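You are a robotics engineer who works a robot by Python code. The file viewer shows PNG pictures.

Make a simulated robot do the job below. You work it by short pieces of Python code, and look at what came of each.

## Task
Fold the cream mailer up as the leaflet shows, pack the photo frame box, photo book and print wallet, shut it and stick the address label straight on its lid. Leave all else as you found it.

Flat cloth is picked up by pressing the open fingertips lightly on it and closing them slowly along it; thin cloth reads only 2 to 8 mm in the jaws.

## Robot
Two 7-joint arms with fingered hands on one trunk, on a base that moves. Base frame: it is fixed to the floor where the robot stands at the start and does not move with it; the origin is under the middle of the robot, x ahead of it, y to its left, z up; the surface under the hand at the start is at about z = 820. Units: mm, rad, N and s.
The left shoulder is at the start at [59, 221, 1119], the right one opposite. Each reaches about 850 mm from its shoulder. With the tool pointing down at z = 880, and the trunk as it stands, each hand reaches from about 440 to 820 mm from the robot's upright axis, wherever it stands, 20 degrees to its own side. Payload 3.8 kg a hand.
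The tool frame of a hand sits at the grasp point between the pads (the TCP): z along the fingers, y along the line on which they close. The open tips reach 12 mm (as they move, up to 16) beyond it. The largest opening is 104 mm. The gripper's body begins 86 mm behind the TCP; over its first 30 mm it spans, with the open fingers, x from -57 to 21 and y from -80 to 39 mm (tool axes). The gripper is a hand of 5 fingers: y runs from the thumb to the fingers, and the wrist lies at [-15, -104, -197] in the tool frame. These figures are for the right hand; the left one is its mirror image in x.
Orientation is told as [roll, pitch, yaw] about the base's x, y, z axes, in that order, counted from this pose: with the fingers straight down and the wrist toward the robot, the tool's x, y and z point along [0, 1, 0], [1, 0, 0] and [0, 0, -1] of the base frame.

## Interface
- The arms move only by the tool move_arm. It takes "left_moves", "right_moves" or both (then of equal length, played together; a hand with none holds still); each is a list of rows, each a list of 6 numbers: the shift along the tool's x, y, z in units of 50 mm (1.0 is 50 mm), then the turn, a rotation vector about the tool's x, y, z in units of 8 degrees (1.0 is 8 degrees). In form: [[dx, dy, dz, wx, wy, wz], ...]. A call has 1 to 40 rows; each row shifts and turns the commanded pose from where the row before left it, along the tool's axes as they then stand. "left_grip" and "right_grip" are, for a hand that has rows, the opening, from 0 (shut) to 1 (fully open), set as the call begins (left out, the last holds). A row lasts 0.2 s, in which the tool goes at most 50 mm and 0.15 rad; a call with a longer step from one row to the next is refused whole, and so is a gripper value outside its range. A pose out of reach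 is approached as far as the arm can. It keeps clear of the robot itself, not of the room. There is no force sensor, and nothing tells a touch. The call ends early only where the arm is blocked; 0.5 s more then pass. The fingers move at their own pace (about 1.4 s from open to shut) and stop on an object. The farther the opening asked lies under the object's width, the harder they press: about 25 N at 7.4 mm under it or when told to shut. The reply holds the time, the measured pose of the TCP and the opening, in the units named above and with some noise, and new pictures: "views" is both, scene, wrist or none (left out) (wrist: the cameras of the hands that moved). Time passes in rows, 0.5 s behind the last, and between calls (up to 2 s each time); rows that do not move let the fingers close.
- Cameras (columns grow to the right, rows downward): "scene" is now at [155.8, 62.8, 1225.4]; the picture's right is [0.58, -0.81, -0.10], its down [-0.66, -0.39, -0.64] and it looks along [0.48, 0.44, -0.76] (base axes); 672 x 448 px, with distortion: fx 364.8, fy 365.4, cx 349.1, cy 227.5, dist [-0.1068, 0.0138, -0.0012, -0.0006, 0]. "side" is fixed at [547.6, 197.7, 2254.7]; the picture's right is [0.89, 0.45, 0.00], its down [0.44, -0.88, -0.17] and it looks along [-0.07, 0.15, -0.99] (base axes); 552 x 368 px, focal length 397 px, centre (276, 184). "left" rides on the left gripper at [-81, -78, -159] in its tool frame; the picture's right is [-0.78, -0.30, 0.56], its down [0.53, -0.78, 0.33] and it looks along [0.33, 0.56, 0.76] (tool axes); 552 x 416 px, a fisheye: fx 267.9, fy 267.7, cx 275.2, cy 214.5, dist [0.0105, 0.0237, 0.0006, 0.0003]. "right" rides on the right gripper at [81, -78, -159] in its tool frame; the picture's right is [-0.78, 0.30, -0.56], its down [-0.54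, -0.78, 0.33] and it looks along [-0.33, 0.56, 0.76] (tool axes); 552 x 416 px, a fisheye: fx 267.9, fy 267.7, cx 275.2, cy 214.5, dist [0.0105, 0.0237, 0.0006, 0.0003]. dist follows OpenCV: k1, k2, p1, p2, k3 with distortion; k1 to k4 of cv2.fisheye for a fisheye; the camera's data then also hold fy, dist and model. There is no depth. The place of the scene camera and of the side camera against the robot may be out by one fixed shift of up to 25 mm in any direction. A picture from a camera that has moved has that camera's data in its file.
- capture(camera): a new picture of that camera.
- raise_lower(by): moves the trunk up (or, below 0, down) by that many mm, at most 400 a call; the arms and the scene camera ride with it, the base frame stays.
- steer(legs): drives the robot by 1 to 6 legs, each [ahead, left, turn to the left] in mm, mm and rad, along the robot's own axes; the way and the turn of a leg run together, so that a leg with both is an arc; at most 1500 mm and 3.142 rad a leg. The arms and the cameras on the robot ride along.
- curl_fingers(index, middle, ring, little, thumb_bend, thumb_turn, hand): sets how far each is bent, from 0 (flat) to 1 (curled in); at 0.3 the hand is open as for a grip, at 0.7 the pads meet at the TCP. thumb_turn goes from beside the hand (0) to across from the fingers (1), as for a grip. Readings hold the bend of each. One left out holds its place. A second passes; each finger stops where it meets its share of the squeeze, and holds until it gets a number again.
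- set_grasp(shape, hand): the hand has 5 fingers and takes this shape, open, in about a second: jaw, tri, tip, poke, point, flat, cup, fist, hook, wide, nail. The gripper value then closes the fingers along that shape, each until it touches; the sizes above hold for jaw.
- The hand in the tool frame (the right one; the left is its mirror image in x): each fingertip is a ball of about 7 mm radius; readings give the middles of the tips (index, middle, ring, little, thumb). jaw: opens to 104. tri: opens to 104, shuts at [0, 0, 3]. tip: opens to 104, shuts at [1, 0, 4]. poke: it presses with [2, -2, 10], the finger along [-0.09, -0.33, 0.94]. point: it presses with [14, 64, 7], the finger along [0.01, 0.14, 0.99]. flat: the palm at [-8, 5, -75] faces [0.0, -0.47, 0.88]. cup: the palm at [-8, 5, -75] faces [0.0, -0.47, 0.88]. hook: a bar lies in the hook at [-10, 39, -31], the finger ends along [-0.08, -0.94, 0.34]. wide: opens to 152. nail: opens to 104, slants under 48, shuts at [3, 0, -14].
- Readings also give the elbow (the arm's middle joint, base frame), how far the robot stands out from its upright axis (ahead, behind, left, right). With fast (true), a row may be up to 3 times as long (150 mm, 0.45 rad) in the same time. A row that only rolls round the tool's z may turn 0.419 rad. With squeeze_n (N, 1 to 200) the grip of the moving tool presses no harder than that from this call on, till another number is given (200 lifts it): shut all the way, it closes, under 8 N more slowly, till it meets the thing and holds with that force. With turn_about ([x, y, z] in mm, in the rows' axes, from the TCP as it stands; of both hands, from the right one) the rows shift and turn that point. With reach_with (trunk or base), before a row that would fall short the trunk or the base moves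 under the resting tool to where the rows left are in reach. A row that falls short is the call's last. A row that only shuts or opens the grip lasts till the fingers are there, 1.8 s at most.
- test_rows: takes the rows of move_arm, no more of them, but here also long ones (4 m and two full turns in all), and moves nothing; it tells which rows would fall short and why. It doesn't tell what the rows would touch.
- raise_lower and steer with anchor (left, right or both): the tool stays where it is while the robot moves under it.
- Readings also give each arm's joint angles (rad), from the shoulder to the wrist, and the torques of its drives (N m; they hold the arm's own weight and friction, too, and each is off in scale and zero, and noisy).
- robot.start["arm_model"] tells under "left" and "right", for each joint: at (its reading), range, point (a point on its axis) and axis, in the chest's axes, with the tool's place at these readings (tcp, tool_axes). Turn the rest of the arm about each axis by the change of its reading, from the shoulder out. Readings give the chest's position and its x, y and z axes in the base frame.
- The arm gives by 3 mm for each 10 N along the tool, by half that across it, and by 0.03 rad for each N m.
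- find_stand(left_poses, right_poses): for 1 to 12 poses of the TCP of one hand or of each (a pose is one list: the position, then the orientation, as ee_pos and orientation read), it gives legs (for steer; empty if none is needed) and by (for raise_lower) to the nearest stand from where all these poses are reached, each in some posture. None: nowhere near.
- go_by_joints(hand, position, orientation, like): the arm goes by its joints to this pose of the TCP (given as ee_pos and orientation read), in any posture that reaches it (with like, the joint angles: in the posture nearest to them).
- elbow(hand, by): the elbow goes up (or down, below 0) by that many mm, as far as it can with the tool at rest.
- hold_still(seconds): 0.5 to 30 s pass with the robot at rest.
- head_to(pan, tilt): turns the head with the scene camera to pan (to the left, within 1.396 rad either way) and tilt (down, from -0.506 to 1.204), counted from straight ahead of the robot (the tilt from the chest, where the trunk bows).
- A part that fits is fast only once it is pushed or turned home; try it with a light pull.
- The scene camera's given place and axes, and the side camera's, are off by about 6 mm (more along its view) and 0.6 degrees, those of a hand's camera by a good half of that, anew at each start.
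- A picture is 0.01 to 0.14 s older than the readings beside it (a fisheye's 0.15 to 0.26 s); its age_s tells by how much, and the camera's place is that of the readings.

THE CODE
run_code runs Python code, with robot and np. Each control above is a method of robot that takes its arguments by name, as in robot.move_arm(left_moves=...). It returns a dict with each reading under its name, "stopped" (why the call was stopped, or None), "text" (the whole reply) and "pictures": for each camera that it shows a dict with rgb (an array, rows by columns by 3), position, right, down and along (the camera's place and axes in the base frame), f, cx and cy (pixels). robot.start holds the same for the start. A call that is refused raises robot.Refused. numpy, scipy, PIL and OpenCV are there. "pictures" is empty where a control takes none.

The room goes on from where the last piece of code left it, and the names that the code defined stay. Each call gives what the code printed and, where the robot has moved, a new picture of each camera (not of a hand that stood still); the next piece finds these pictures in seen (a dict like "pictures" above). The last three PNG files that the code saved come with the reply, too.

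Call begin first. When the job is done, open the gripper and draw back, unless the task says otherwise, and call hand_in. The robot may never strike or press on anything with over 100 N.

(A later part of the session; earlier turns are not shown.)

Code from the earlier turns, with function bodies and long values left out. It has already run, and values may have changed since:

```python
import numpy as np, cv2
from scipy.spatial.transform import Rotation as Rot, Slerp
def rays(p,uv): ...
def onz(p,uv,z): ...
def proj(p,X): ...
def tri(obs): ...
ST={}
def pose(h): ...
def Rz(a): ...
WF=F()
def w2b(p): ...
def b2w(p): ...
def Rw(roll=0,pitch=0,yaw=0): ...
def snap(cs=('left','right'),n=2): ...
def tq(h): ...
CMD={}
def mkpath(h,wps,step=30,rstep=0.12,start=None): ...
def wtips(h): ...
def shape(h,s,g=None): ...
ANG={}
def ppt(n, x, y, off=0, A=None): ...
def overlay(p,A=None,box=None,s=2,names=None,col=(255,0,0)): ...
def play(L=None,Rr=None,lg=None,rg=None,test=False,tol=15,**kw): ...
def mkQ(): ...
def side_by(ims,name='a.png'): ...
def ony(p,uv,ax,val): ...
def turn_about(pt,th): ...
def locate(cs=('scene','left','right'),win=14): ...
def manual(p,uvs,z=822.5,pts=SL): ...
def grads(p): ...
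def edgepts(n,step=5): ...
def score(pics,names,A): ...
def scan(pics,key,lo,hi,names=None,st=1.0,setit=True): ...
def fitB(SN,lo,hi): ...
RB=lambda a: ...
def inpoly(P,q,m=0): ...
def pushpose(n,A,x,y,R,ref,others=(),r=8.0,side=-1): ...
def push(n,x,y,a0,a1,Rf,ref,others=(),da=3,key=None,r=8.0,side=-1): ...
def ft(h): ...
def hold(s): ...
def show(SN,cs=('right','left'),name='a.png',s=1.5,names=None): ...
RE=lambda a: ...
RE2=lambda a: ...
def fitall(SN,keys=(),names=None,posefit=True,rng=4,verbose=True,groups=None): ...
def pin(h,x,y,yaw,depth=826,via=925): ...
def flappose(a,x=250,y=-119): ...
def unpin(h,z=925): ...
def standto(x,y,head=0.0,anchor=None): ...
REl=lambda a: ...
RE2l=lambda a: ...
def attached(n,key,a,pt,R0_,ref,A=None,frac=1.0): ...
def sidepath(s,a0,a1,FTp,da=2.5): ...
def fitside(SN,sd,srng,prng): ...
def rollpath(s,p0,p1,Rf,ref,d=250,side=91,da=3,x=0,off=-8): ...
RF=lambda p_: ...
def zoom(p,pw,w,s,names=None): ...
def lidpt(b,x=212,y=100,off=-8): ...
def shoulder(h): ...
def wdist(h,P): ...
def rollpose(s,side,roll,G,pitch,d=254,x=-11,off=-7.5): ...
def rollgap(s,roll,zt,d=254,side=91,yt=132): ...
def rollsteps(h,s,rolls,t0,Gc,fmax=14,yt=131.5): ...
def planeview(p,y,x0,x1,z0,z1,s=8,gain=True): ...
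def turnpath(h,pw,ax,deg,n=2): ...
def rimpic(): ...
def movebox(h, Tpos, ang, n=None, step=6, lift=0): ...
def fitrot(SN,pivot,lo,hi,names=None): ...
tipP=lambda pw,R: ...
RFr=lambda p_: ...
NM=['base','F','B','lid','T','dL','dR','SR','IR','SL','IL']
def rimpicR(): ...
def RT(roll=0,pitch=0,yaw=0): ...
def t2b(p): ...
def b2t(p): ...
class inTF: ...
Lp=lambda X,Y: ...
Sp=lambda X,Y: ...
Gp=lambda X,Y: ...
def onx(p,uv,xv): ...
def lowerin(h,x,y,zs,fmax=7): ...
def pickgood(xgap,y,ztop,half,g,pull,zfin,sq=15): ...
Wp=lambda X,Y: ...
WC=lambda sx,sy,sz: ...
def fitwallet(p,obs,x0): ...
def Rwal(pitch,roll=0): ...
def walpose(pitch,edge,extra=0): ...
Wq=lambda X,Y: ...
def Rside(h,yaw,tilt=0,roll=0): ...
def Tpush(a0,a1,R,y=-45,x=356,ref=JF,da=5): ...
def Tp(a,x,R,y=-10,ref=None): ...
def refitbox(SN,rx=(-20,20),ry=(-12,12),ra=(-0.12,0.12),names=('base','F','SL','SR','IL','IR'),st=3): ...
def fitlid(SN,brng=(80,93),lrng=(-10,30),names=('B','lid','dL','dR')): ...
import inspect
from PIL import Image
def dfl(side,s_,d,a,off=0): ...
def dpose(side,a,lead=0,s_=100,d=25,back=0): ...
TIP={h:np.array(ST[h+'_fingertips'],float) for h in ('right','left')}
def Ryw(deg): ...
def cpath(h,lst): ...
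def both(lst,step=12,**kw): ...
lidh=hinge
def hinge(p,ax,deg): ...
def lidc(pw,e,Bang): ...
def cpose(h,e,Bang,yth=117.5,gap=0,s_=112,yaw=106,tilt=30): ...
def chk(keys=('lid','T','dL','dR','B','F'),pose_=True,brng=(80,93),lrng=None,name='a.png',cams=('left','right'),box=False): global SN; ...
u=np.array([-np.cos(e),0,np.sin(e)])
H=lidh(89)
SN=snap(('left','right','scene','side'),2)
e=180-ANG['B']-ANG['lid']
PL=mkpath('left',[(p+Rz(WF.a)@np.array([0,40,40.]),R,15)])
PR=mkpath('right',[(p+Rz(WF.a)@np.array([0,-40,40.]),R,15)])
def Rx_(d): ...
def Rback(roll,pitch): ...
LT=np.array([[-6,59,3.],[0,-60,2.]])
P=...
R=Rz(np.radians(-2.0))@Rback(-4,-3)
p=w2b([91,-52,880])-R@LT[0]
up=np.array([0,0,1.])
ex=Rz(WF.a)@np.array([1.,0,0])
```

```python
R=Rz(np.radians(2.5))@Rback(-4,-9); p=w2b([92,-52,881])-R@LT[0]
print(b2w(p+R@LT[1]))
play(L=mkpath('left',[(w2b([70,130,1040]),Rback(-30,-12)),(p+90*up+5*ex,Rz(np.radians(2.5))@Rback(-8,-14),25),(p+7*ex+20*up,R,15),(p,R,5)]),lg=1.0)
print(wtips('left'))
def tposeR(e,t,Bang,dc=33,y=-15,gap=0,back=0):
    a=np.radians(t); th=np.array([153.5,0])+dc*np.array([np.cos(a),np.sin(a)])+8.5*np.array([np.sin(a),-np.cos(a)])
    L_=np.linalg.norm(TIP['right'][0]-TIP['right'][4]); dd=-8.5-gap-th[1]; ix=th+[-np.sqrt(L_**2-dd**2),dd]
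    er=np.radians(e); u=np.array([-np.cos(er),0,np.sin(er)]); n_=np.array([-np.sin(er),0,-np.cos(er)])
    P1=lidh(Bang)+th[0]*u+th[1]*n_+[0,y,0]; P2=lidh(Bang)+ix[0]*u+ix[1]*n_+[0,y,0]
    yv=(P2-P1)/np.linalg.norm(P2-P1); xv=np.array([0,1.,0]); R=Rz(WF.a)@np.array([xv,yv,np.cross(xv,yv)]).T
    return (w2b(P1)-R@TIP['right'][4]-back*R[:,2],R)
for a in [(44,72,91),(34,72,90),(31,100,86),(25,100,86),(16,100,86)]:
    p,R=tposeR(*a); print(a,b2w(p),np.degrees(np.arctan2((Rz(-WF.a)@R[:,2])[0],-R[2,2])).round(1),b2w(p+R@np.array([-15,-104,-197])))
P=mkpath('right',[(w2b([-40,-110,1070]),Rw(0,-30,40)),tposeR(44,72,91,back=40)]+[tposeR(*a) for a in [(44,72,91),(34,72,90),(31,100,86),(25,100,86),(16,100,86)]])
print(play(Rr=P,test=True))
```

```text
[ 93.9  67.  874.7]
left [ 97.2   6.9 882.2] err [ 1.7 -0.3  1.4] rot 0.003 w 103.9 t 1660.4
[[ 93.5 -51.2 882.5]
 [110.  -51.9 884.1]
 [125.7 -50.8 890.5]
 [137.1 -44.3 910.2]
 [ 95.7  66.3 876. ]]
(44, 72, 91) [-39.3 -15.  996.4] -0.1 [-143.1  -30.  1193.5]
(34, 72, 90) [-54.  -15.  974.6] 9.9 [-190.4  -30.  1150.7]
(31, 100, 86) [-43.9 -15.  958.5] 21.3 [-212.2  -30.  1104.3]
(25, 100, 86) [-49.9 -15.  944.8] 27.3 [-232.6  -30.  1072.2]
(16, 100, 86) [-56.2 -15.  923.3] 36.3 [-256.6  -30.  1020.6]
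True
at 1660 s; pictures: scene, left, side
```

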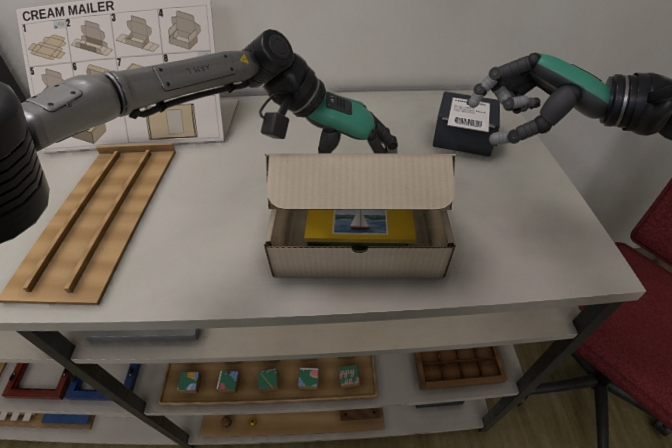

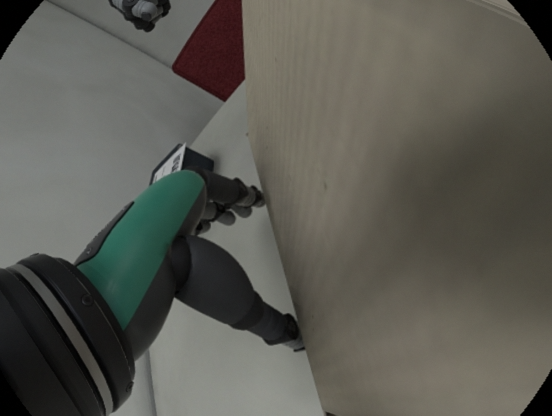

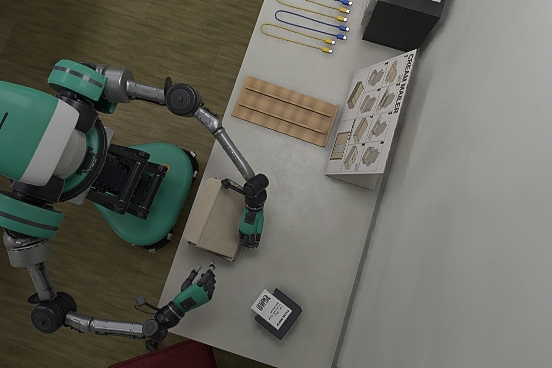

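```python
P=mkpath('right',[(w2b([-40,-110,1070]),Rw(0,-30,40)),tposeR(44,72,91,back=35)+(20,),tposeR(44,72,91,back=4)+(8,),tposeR(38,72,91)+(5,),tposeR(32,74,90)+(5,)])
play(Rr=P)
SN=snap(('right','scene','side'),2)
fitlid(SN,(84,93),(48,66),names=('B','lid','T'))
fitall(SN,['lid','T','B','F'],names=NM,posefit=True,rng=4)
side_by([overlay(SN[c],s=2,names=NM) for c in ('scene','right')],'a.png')
e=180-ANG['B']-ANG['lid']; print('e',e,[lidc(wtips('right')[i],e,ANG['B']).round(1).tolist() for i in(0,4)])
```

```text
right [-54.7 -13.8 969.8] err [1.6 1.2 0.5] rot 0.003 w 40.5 t 1666.0
lid [1.15, 90.0, 57.0]
fit 1.09->1.10 d [-0.5  0.5] 0.000 {'lid': 57.0, 'T': 74.0, 'B': 90.0, 'F': 84.6} T [-53.2 -57.7] -0.066
e 33.0 [[130.6, -7.2, -14.4], [169.4, 31.9, -14.6]]
at 1667 s; pictures: scene, right, side
```

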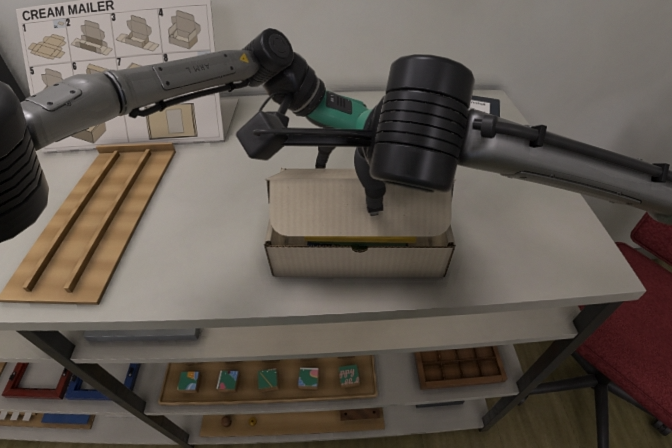

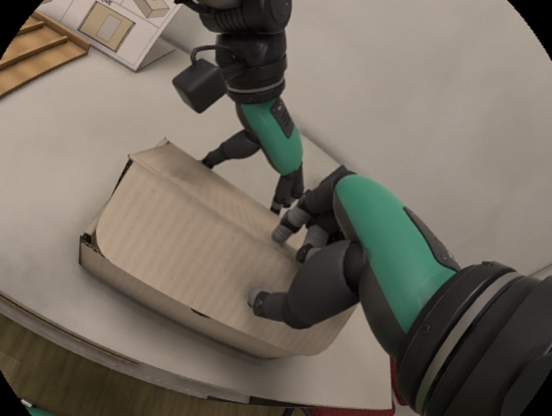

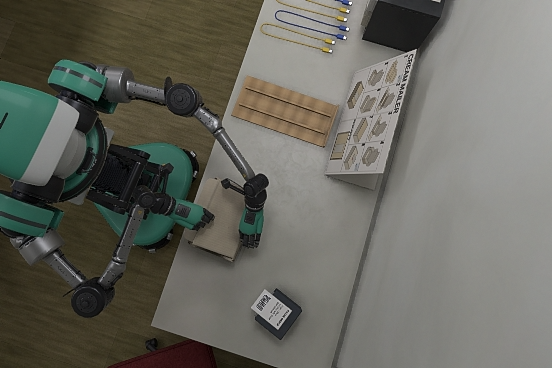

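View /workdir/runs/start0/a.png

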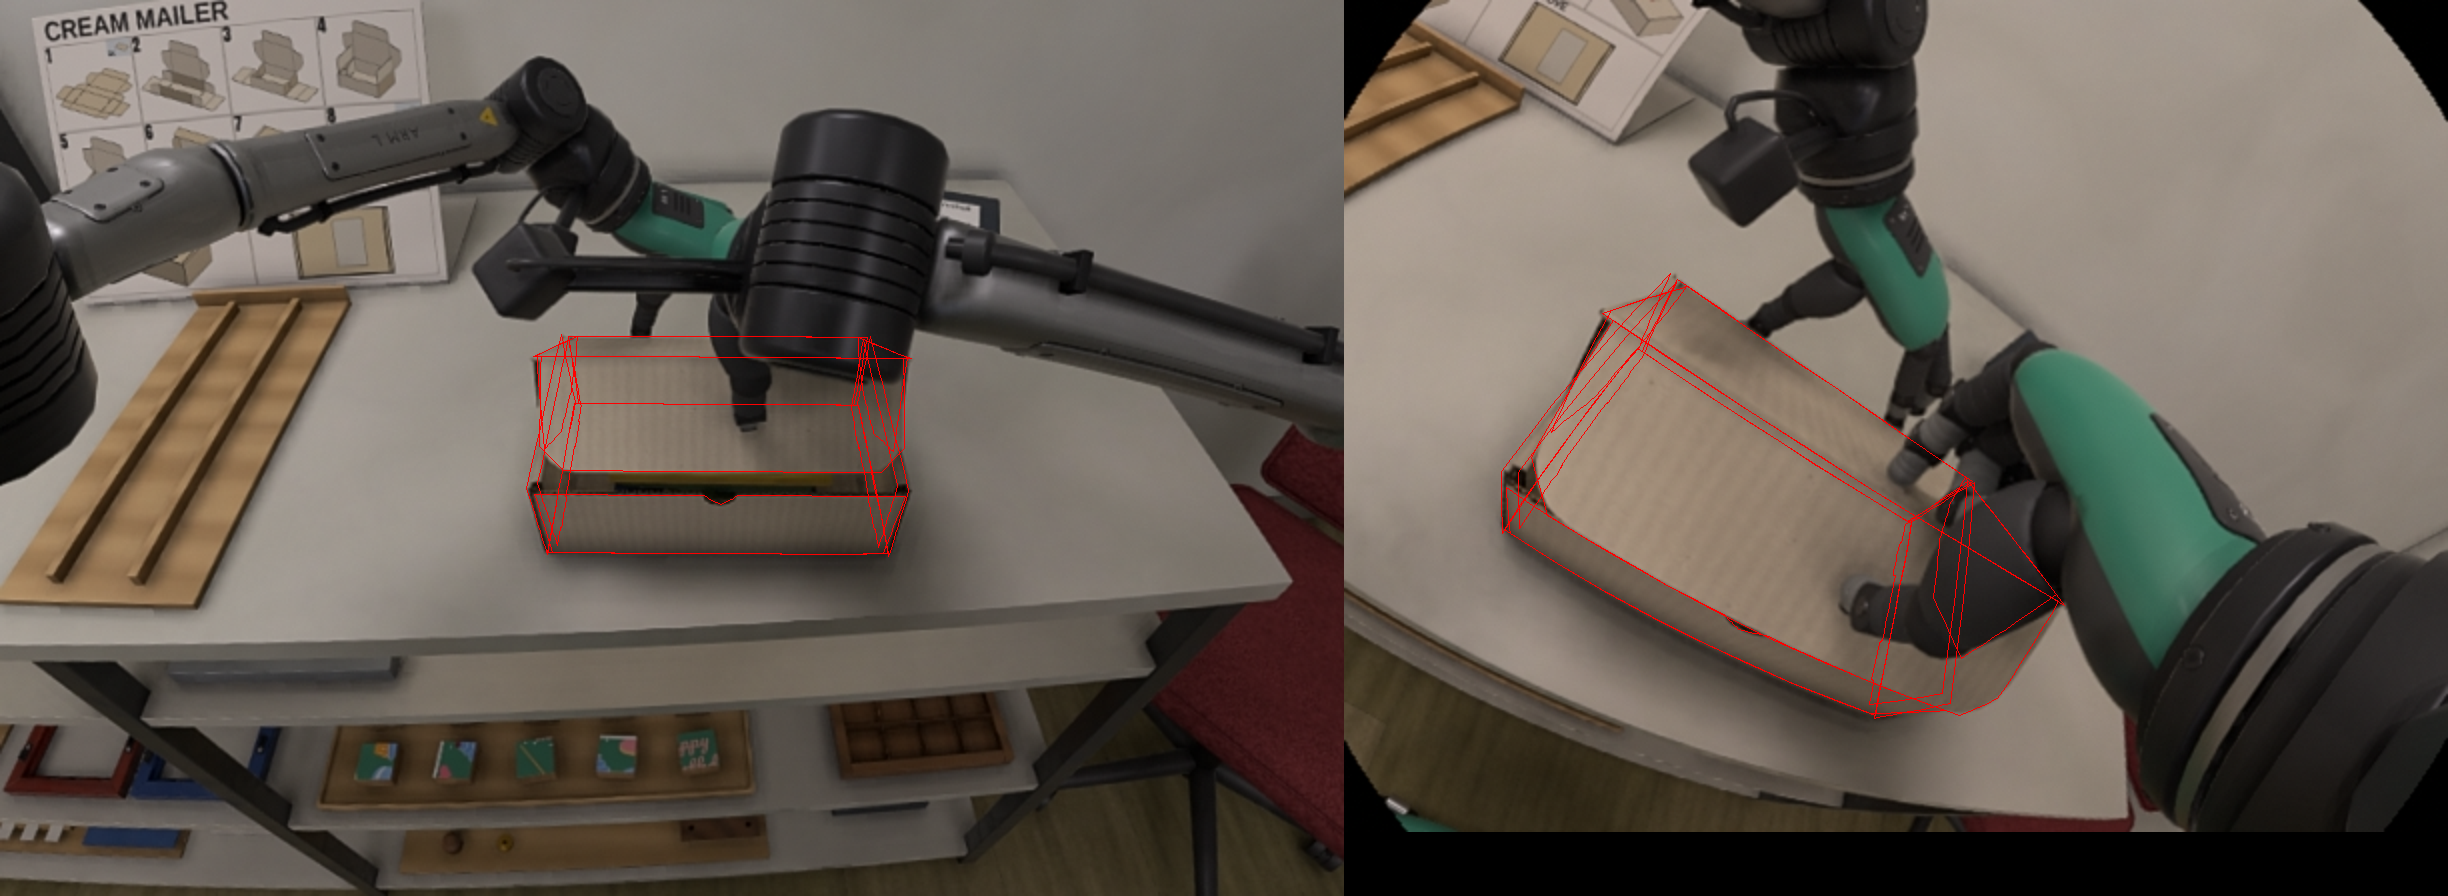

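```python
P=mkpath('right',[tposeR(31,85,87)+(4,),tposeR(28,97,85)+(4,)])
play(Rr=P)
SN=snap(('right','scene','side'),2)
best=None
for dx in (0,2,4,6):
  o0=WF.o.copy(); WF.o=o0+ex*dx
  for b in (82,84,86,88,90):
    for e in (26,27,28,29,30,31):
      for t in (84,87,90,93,96,99):
        sc=score(list(SN.values()),('F','lid','T'),dict(ANG,B=b,lid=180-b-e,T=t))
        if best is None or sc>best[0]: best=(sc,dx,b,e,t)
  WF.o=o0
print(best); WF.o=WF.o+ex*best[1]; ANG.update(B=best[2],lid=180-best[2]-best[3],T=best[4])
fitall(SN,['lid','T','B','F'],names=NM,posefit=True,rng=2)
side_by([overlay(SN[c],s=2,names=['F','lid','T']) for c in ('scene','right')],'a.png')
e=180-ANG['B']-ANG['lid']; print('e',e,[lidc(wtips('right')[i],e,ANG['B']).round(1).tolist() for i in(0,4)])
print('T tip',ppt('T',372,0,-1.5),'F top',ppt('F',-152,0,1.5))
```

```text
right [-47.2 -13.8 954. ] err [-0.1  1.2  1.5] rot 0.005 w 38.8 t 1668.0
(np.float64(1.6029553950038329), 2, 88, 28, 93)
fit 1.14->1.18 d [0.  0.8] 0.009 {'lid': 64.0, 'T': 93.0, 'B': 88.0, 'F': 85.1} T [-51.2 -57.1] -0.058
e 28.0 [[123.2, -9.7, -14.3], [158.5, 33.2, -14.8]]
T tip [-84.2   0.  906.2] F top [-83.3   0.  894.7]
at 1669 s; pictures: scene, right, side
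```

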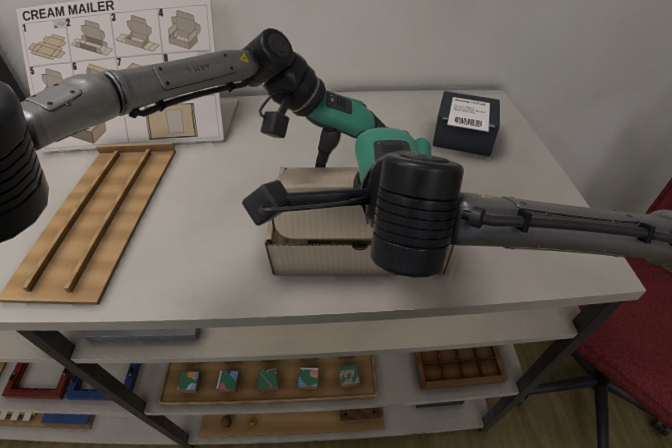

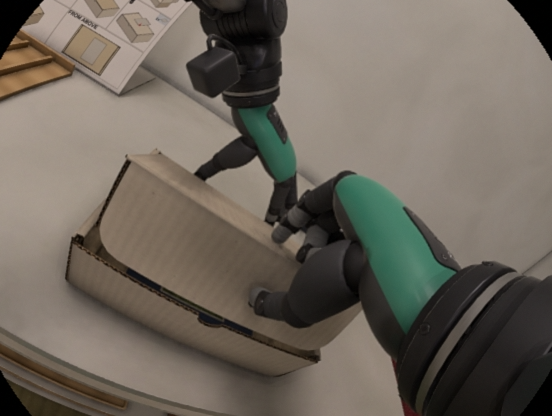

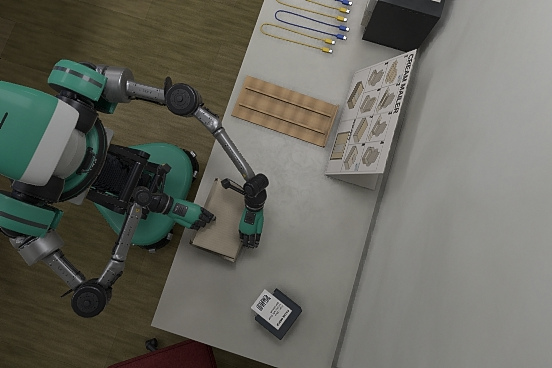

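View /workdir/runs/start0/a.png

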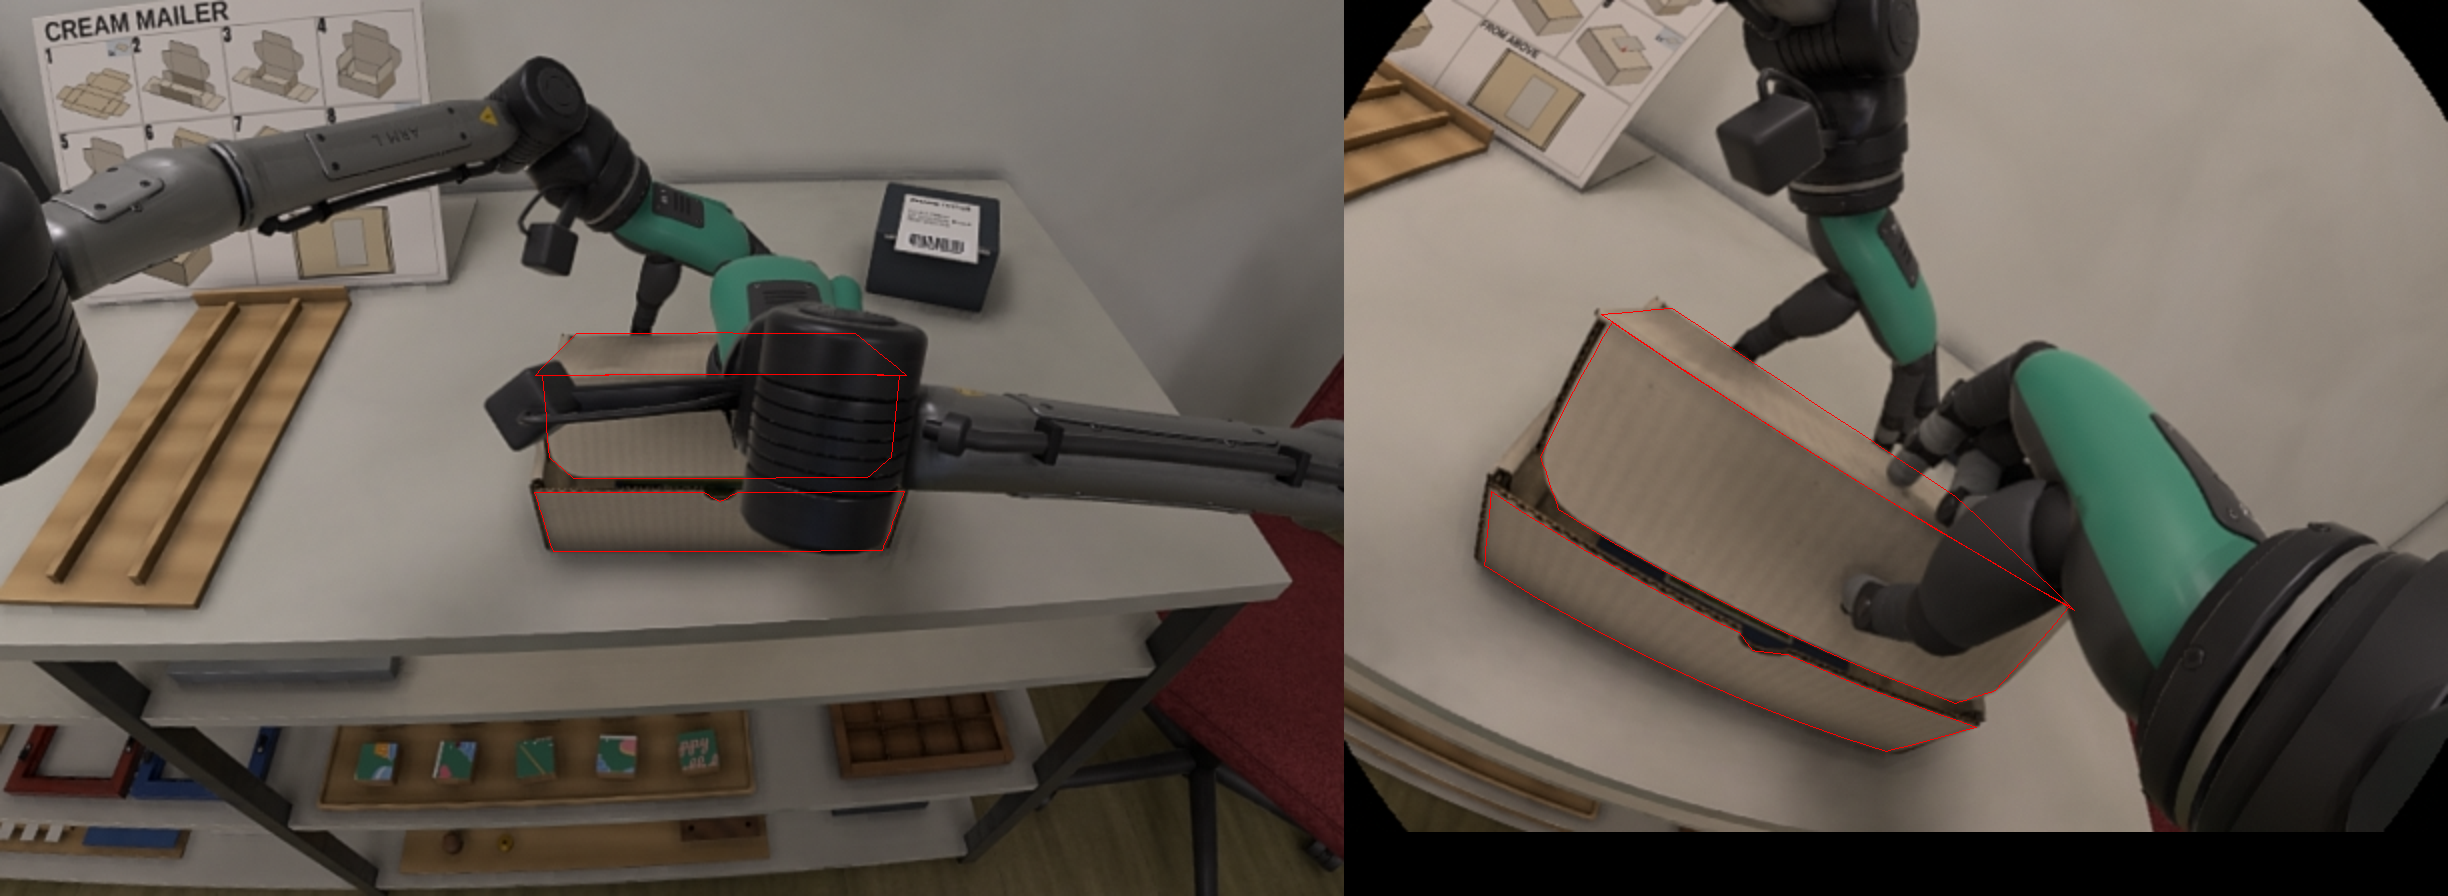

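```python
P=mkpath('right',[tposeR(27.5,99.5,85)+(2,),tposeR(21,99,85)+(3,)])
play(Rr=P)
SN=snap(('right','scene','side'),2)
def fitT(es,ts,bs=(84,86,88,90),dxs=(0,2,4)):
    best=None; o0=WF.o.copy()
    for dx in dxs:
      WF.o=o0+ex*dx
      for b in bs:
        for e in es:
          for t in ts:
            sc=score(list(SN.values()),('F','lid','T'),dict(ANG,B=b,lid=180-b-e,T=t))
            if best is None or sc>best[0]: best=(sc,dx,b,e,t)
    print(best); WF.o=o0+ex*best[1]; ANG.update(B=best[2],lid=180-best[2]-best[3],T=best[4])
fitT((19,20,21,22,23,24),(90,93,96,99,102))
side_by([overlay(SN[c],s=2,names=['lid']) for c in ('scene','right')],'a.png')
e=180-ANG['B']-ANG['lid']; print('e',e,[lidc(wtips('right')[i],e,ANG['B']).round(1).tolist() for i in(0,4)])
print('T tip',ppt('T',372,0,-1.5),'F top',ppt('F',-152,0,1.5))
```

```text
right [-53. -15. 936.] err [-0.6 -0.   0.5] rot 0.006 w 39.0 t 1670.5
(np.float64(1.712270005986109), 2, 90, 22, 99)
e 22 [[119.7, -7.2, -15.2], [153.1, 35.5, -14.9]]
T tip [-80.4   0.  886.9] F top [-83.3   0.  894.7]
at 1671 s; pictures: scene, right, left, side
```

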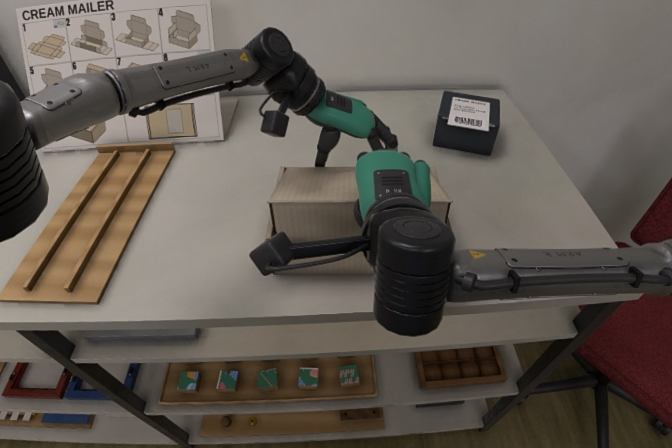

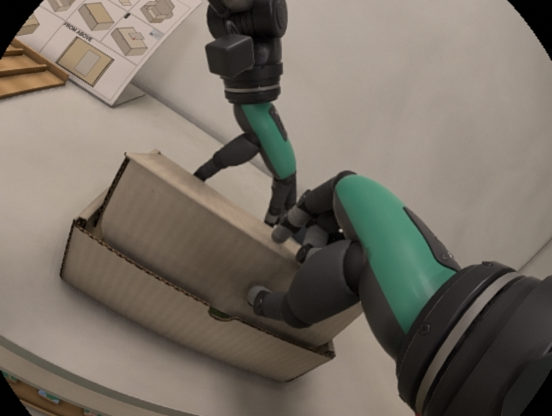

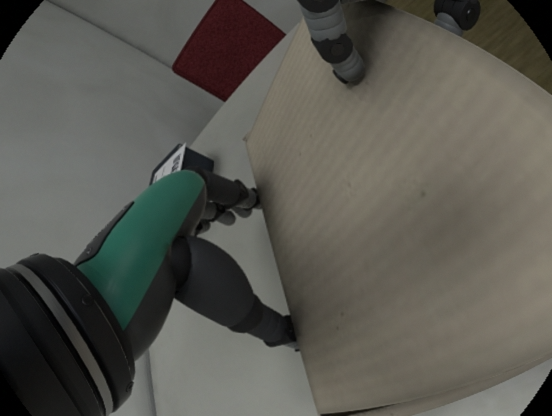

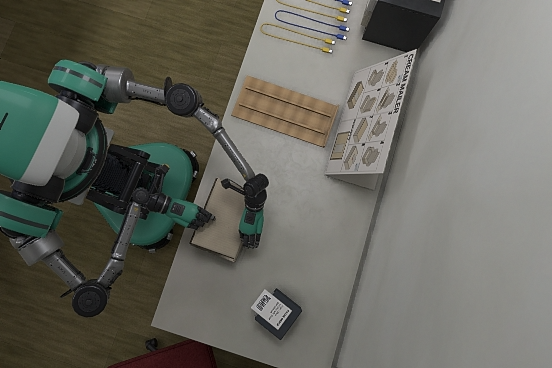

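View /workdir/runs/start0/a.png

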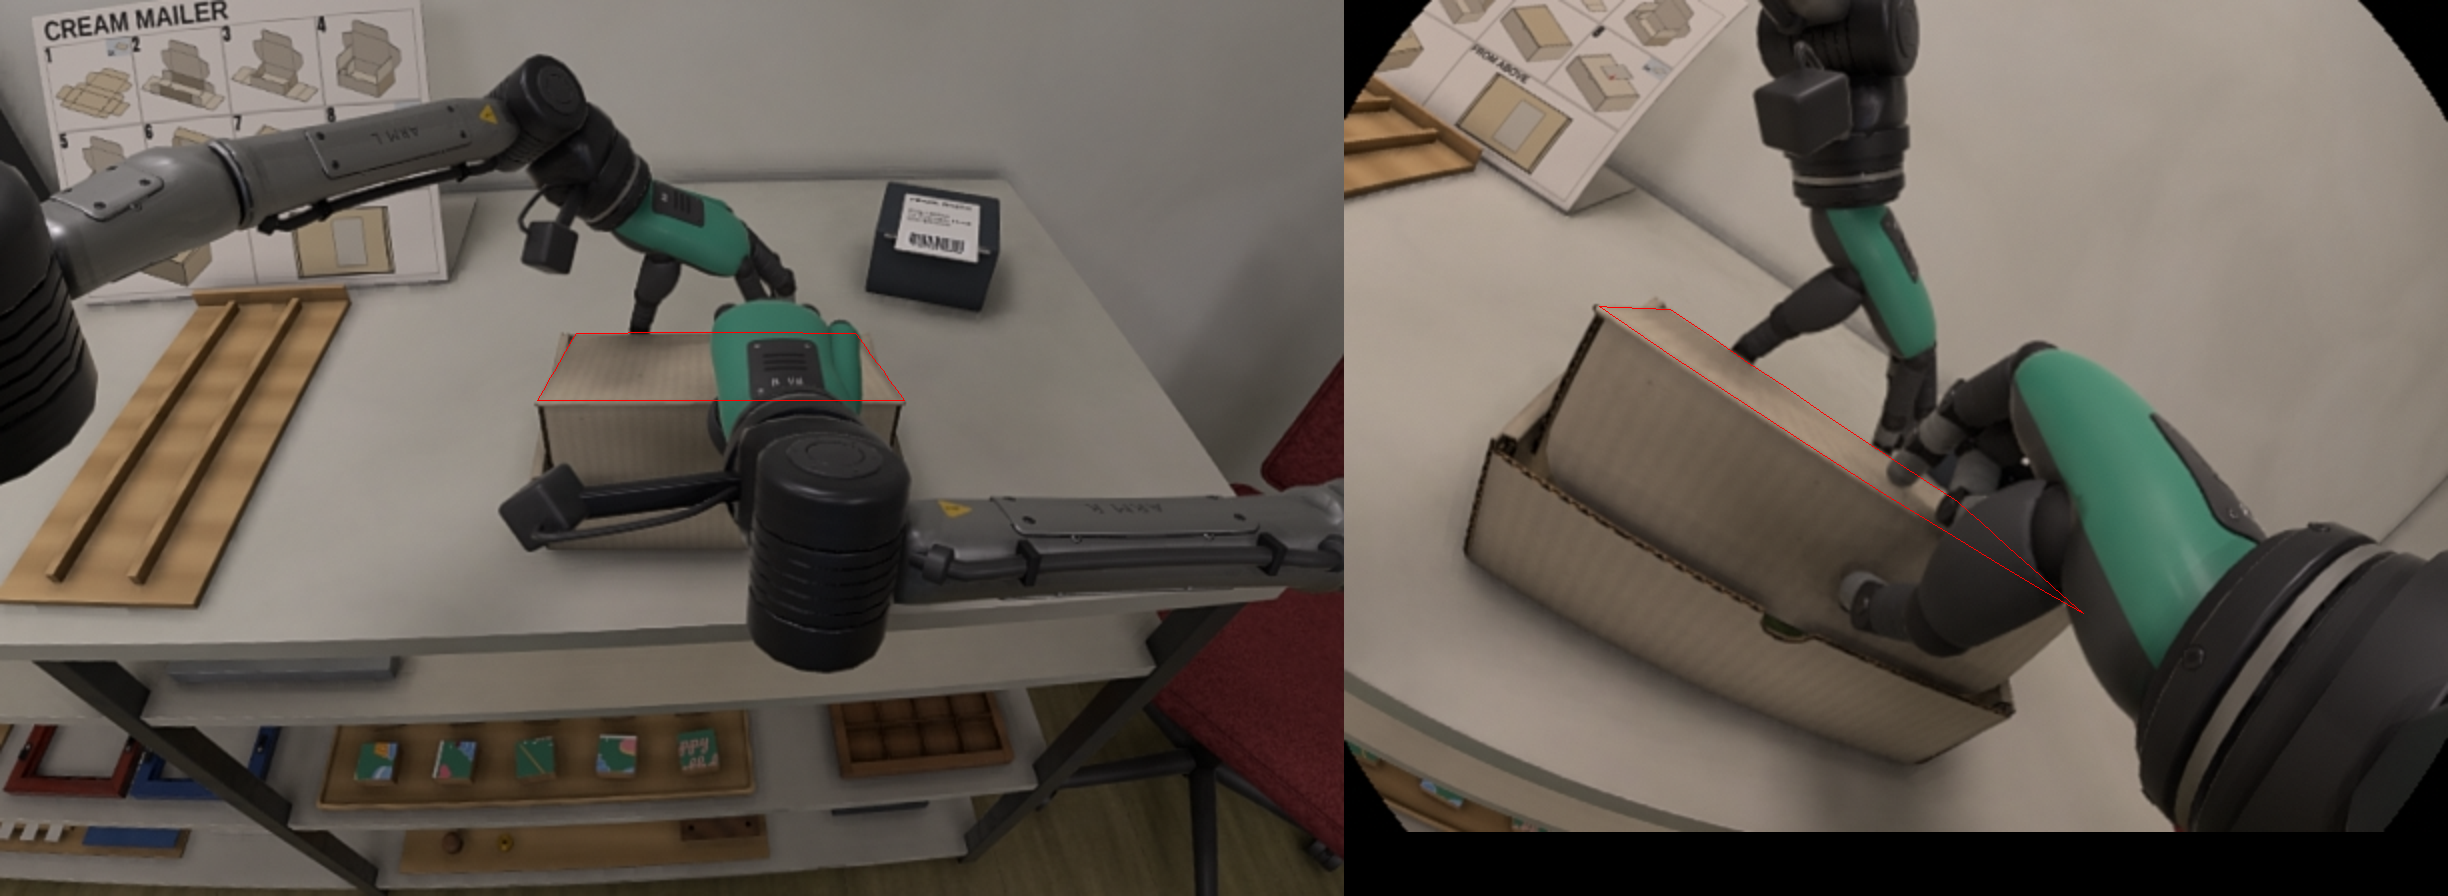

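```python
H=lidh(89)
play(Rr=turnpath('right',H,(0,1,0),-2.5,2))
it=b2w(CMD['right'][0]+CMD['right'][1]@TIP['right'][0])
play(Rr=turnpath('right',it,(0,1,0),38,8))
R=CMD['right'][1]; print(wtips('right')[[0,4]], lidc(it,19,89))
def ipose(e,s_=120,y=-15,R=R,Bang=89):
    er=np.radians(e); return (w2b(lidh(Bang)+s_*np.array([-np.cos(er),0,np.sin(er)])+8.5*np.array([np.sin(er),0,np.cos(er)])+[0,y,0])-R@TIP['right'][0],R)
s0=lidc(it,19,89)[0]
play(Rr=[ipose(e,s0) for e in (17,15,13,11,9,7,5)])
SN=snap(('right','scene','side'),2)
print(wtips('right')[[0,4]])
```

```text
right [-56.5 -14.1 930. ] err [-0.5  0.9  0.4] rot 0.004 w 39.9 t 1672.8
right [-57.3 -14.4 947.5] err [1.1 0.5 0.5] rot 0.002 w 39.9 t 1674.8
[[-29.2 -14.4 940.5]
 [-85.1 -14.4 946.6]] [121.1  -8.5 -14.7]
right [-65.2 -15.1 918.4] err [ 1.3  0.2 -0.1] rot 0.005 w 38.8 t 1676.8
[[-39.4 -15.  912. ]
 [-92.8 -15.  917.1]]
at 1677 s; pictures: scene, right, left, side
```

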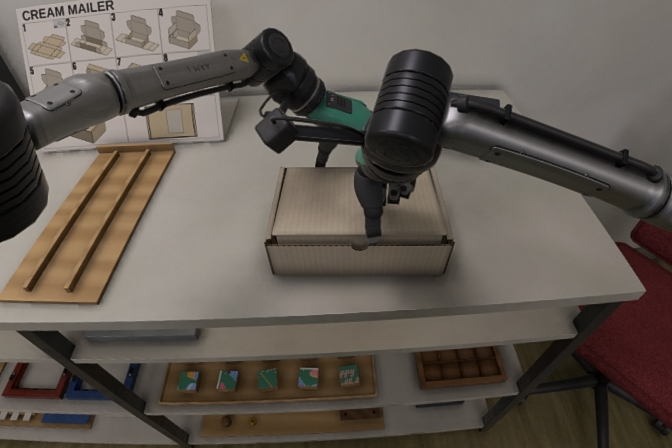

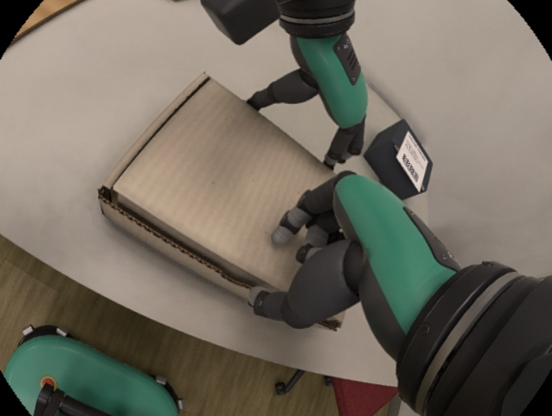

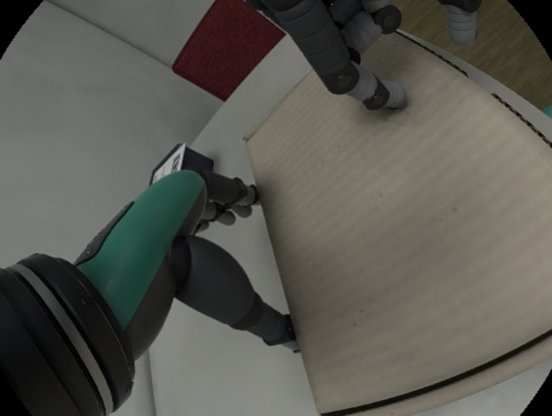

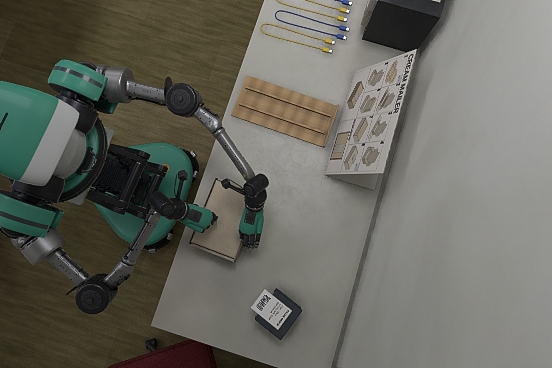

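```python
for e in (3,1.5,0,-1,-2,-3):
    play(Rr=[ipose(e,s0)],quiet=True)
    hold(0.5)
    cz=b2w(CMD['right'][0]+CMD['right'][1]@TIP['right'][0])[2]
    print(e,'cmd tip z %.1f'%cz,'tip',wtips('right')[0],'tcp err',(pose('right')[0]-CMD['right'][0]).round(1),'tool tip',ST['right_fingertips'][0])
    if wtips('right')[0][2]-cz>3.5: break
SN=snap(('right','left','scene','side'),2)
```

```text
3 cmd tip z 909.1 tip [-38.9 -13.1 907.6] tcp err [ 1.5  1.9 -1.1] tool tip [0.5, 26.9, 3.5]
1.5 cmd tip z 906.0 tip [-38.3 -14.5 905.1] tcp err [ 2.6  0.6 -0.5] tool tip [0.5, 26.9, 3.5]
0 cmd tip z 902.8 tip [-39.6 -14.2 901.8] tcp err [ 1.6  0.7 -0.6] tool tip [0.5, 26.9, 3.5]
-1 cmd tip z 900.7 tip [-38.4 -14.4 901.2] tcp err [2.6 0.7 1.1] tool tip [0.6, 27.2, 3.9]
-2 cmd tip z 898.6 tip [-40.  -17.  901.6] tcp err [ 2.2 -0.8  3.8] tool tip [-0.6, 26.2, 4.1]
-3 cmd tip z 896.4 tip [-39.8 -13.5 901. ] tcp err [2.5 1.9 4.8] tool tip [0.2, 25.9, 3.8]
at 1685 s; pictures: scene, right, left, side
```

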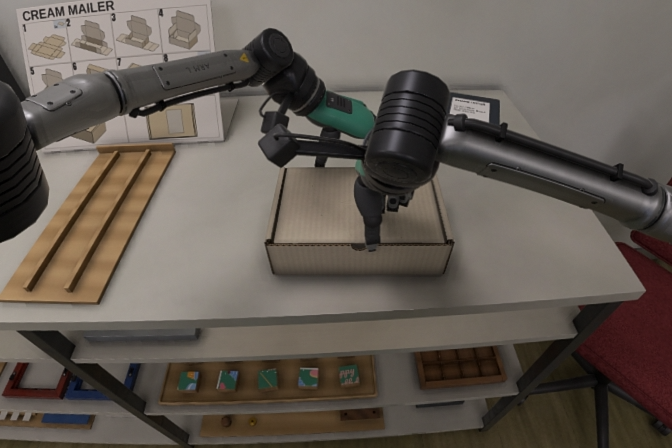

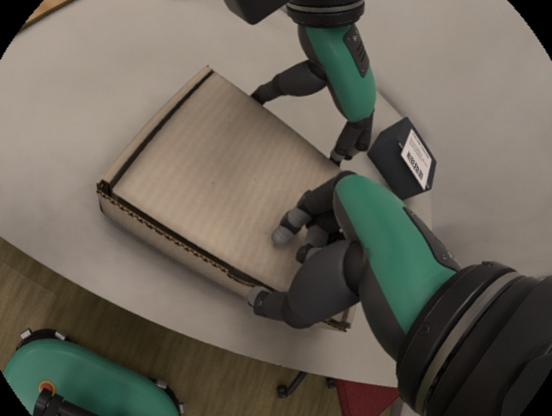

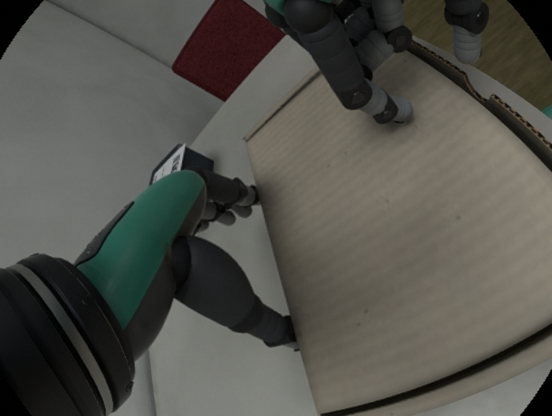

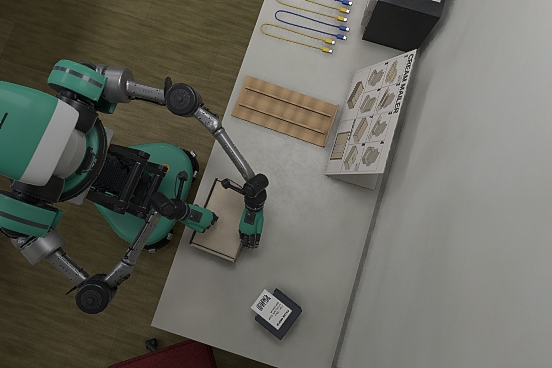

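```python
play(Rr=[ipose(-1.7,s0)],quiet=True)
p,R=CMD['left']
play(L=mkpath('left',[(p+4*ex+15*up,R,5),(p+90*up,Rz(np.radians(2.5))@Rback(-8,-14),20),(w2b([50,200,1040]),Rback(-30,-12),25)]))
hold(22)
p,R=CMD['right']
play(Rr=mkpath('right',[(p+10*up,R,3),(p+60*up,R,15),(w2b([-40,-190,1010]),Rw(0,-20,40),25)]))
hold(2)
SN=snap(('right','left','scene','side'),3)
ANG['T']=87
fitlid(SN,(85,93),(80,95),names=('lid',))
fitall(SN,['lid','B','F'],names=['F','lid','SL','SR'],posefit=True,rng=3)
side_by([overlay(SN[c],s=2,names=['lid','F']) for c in ('left','right')],'a.png')
print('e',180-ANG['B']-ANG['lid'])
```

```text
left [  50.8  199.1 1041.8] err [ 0.8 -0.9  1.8] rot 0.005 w 97.8 t 1689.5
right [ -38.8 -189.1 1010.9] err [1.2 0.9 0.9] rot 0.005 w 38.4 t 1715.3
lid [3.51, 89.5, 92.0]
fit 2.81->2.93 d [-1.8  0.4] 0.004 {'lid': 92.5, 'B': 89.0, 'F': 85.1} T [-50.9 -56.8] -0.053
e -1.5
at 1718 s; pictures: scene, right, left, side
```

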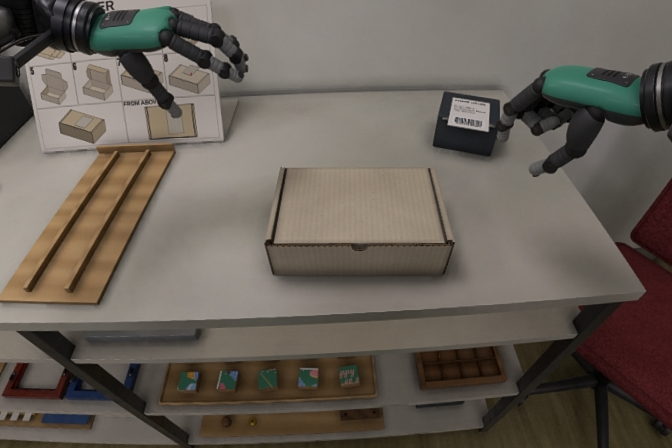

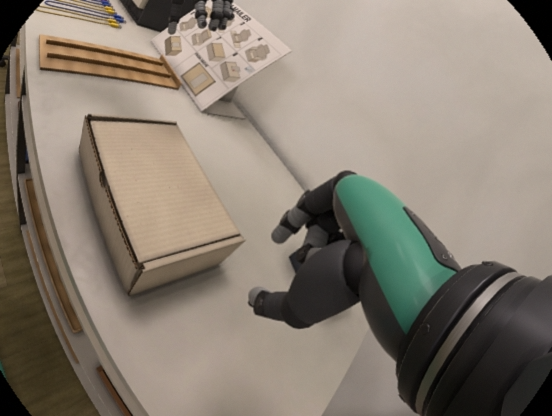

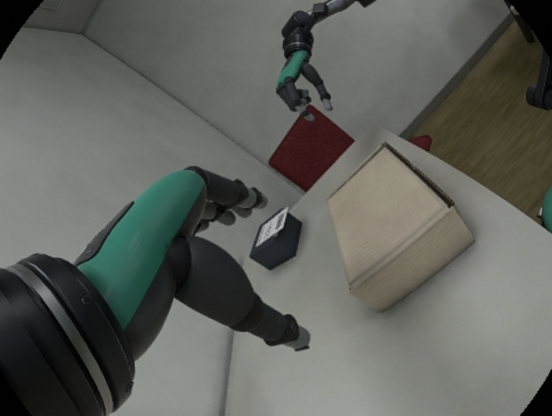

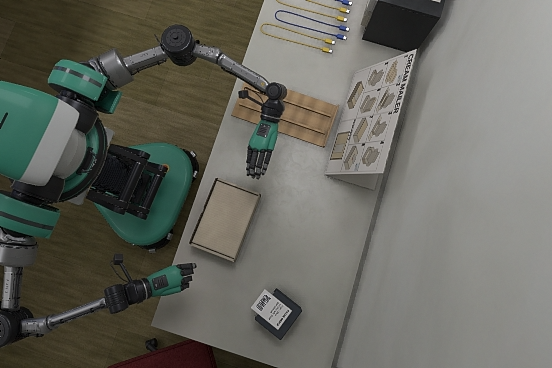

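View /workdir/runs/start0/a.png

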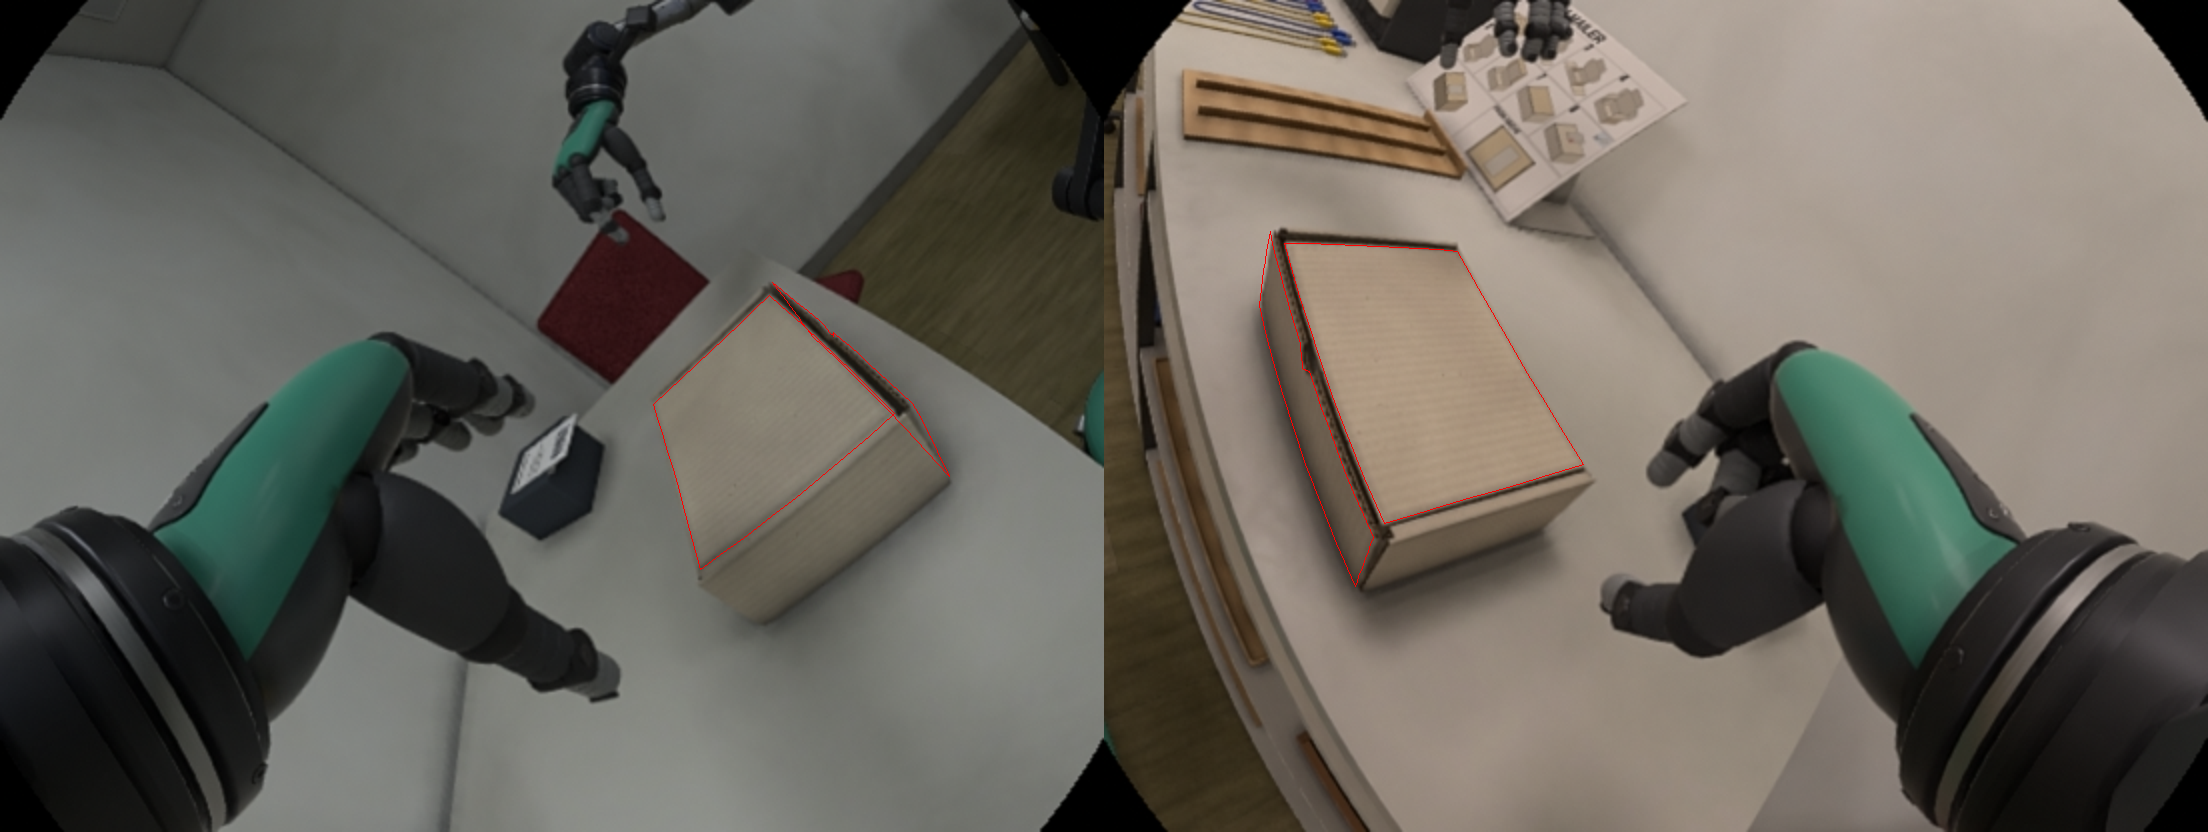

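```python
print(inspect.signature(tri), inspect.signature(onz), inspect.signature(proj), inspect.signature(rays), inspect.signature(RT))
shape('right','jaw',0.6)
LV=[]
def lookR(pt_,R):
    play(Rr=mkpath('right',[(t2b(pt_),R,30)])); hold(1); q=snap(('right',),3)['right']; LV.append(q); return q
q=lookR([60,-330,1000],RT(0,-60,0))
S2=snap(('scene','side'),3)
Image.fromarray(np.clip(q['rgb'],0,255).astype('uint8')).resize((1104,832),Image.LANCZOS).save('l0.png')
```

```text
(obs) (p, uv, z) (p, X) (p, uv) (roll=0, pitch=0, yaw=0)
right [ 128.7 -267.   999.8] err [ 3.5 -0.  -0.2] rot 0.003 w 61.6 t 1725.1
at 1727 s; pictures: scene, right, side, l0.png
```

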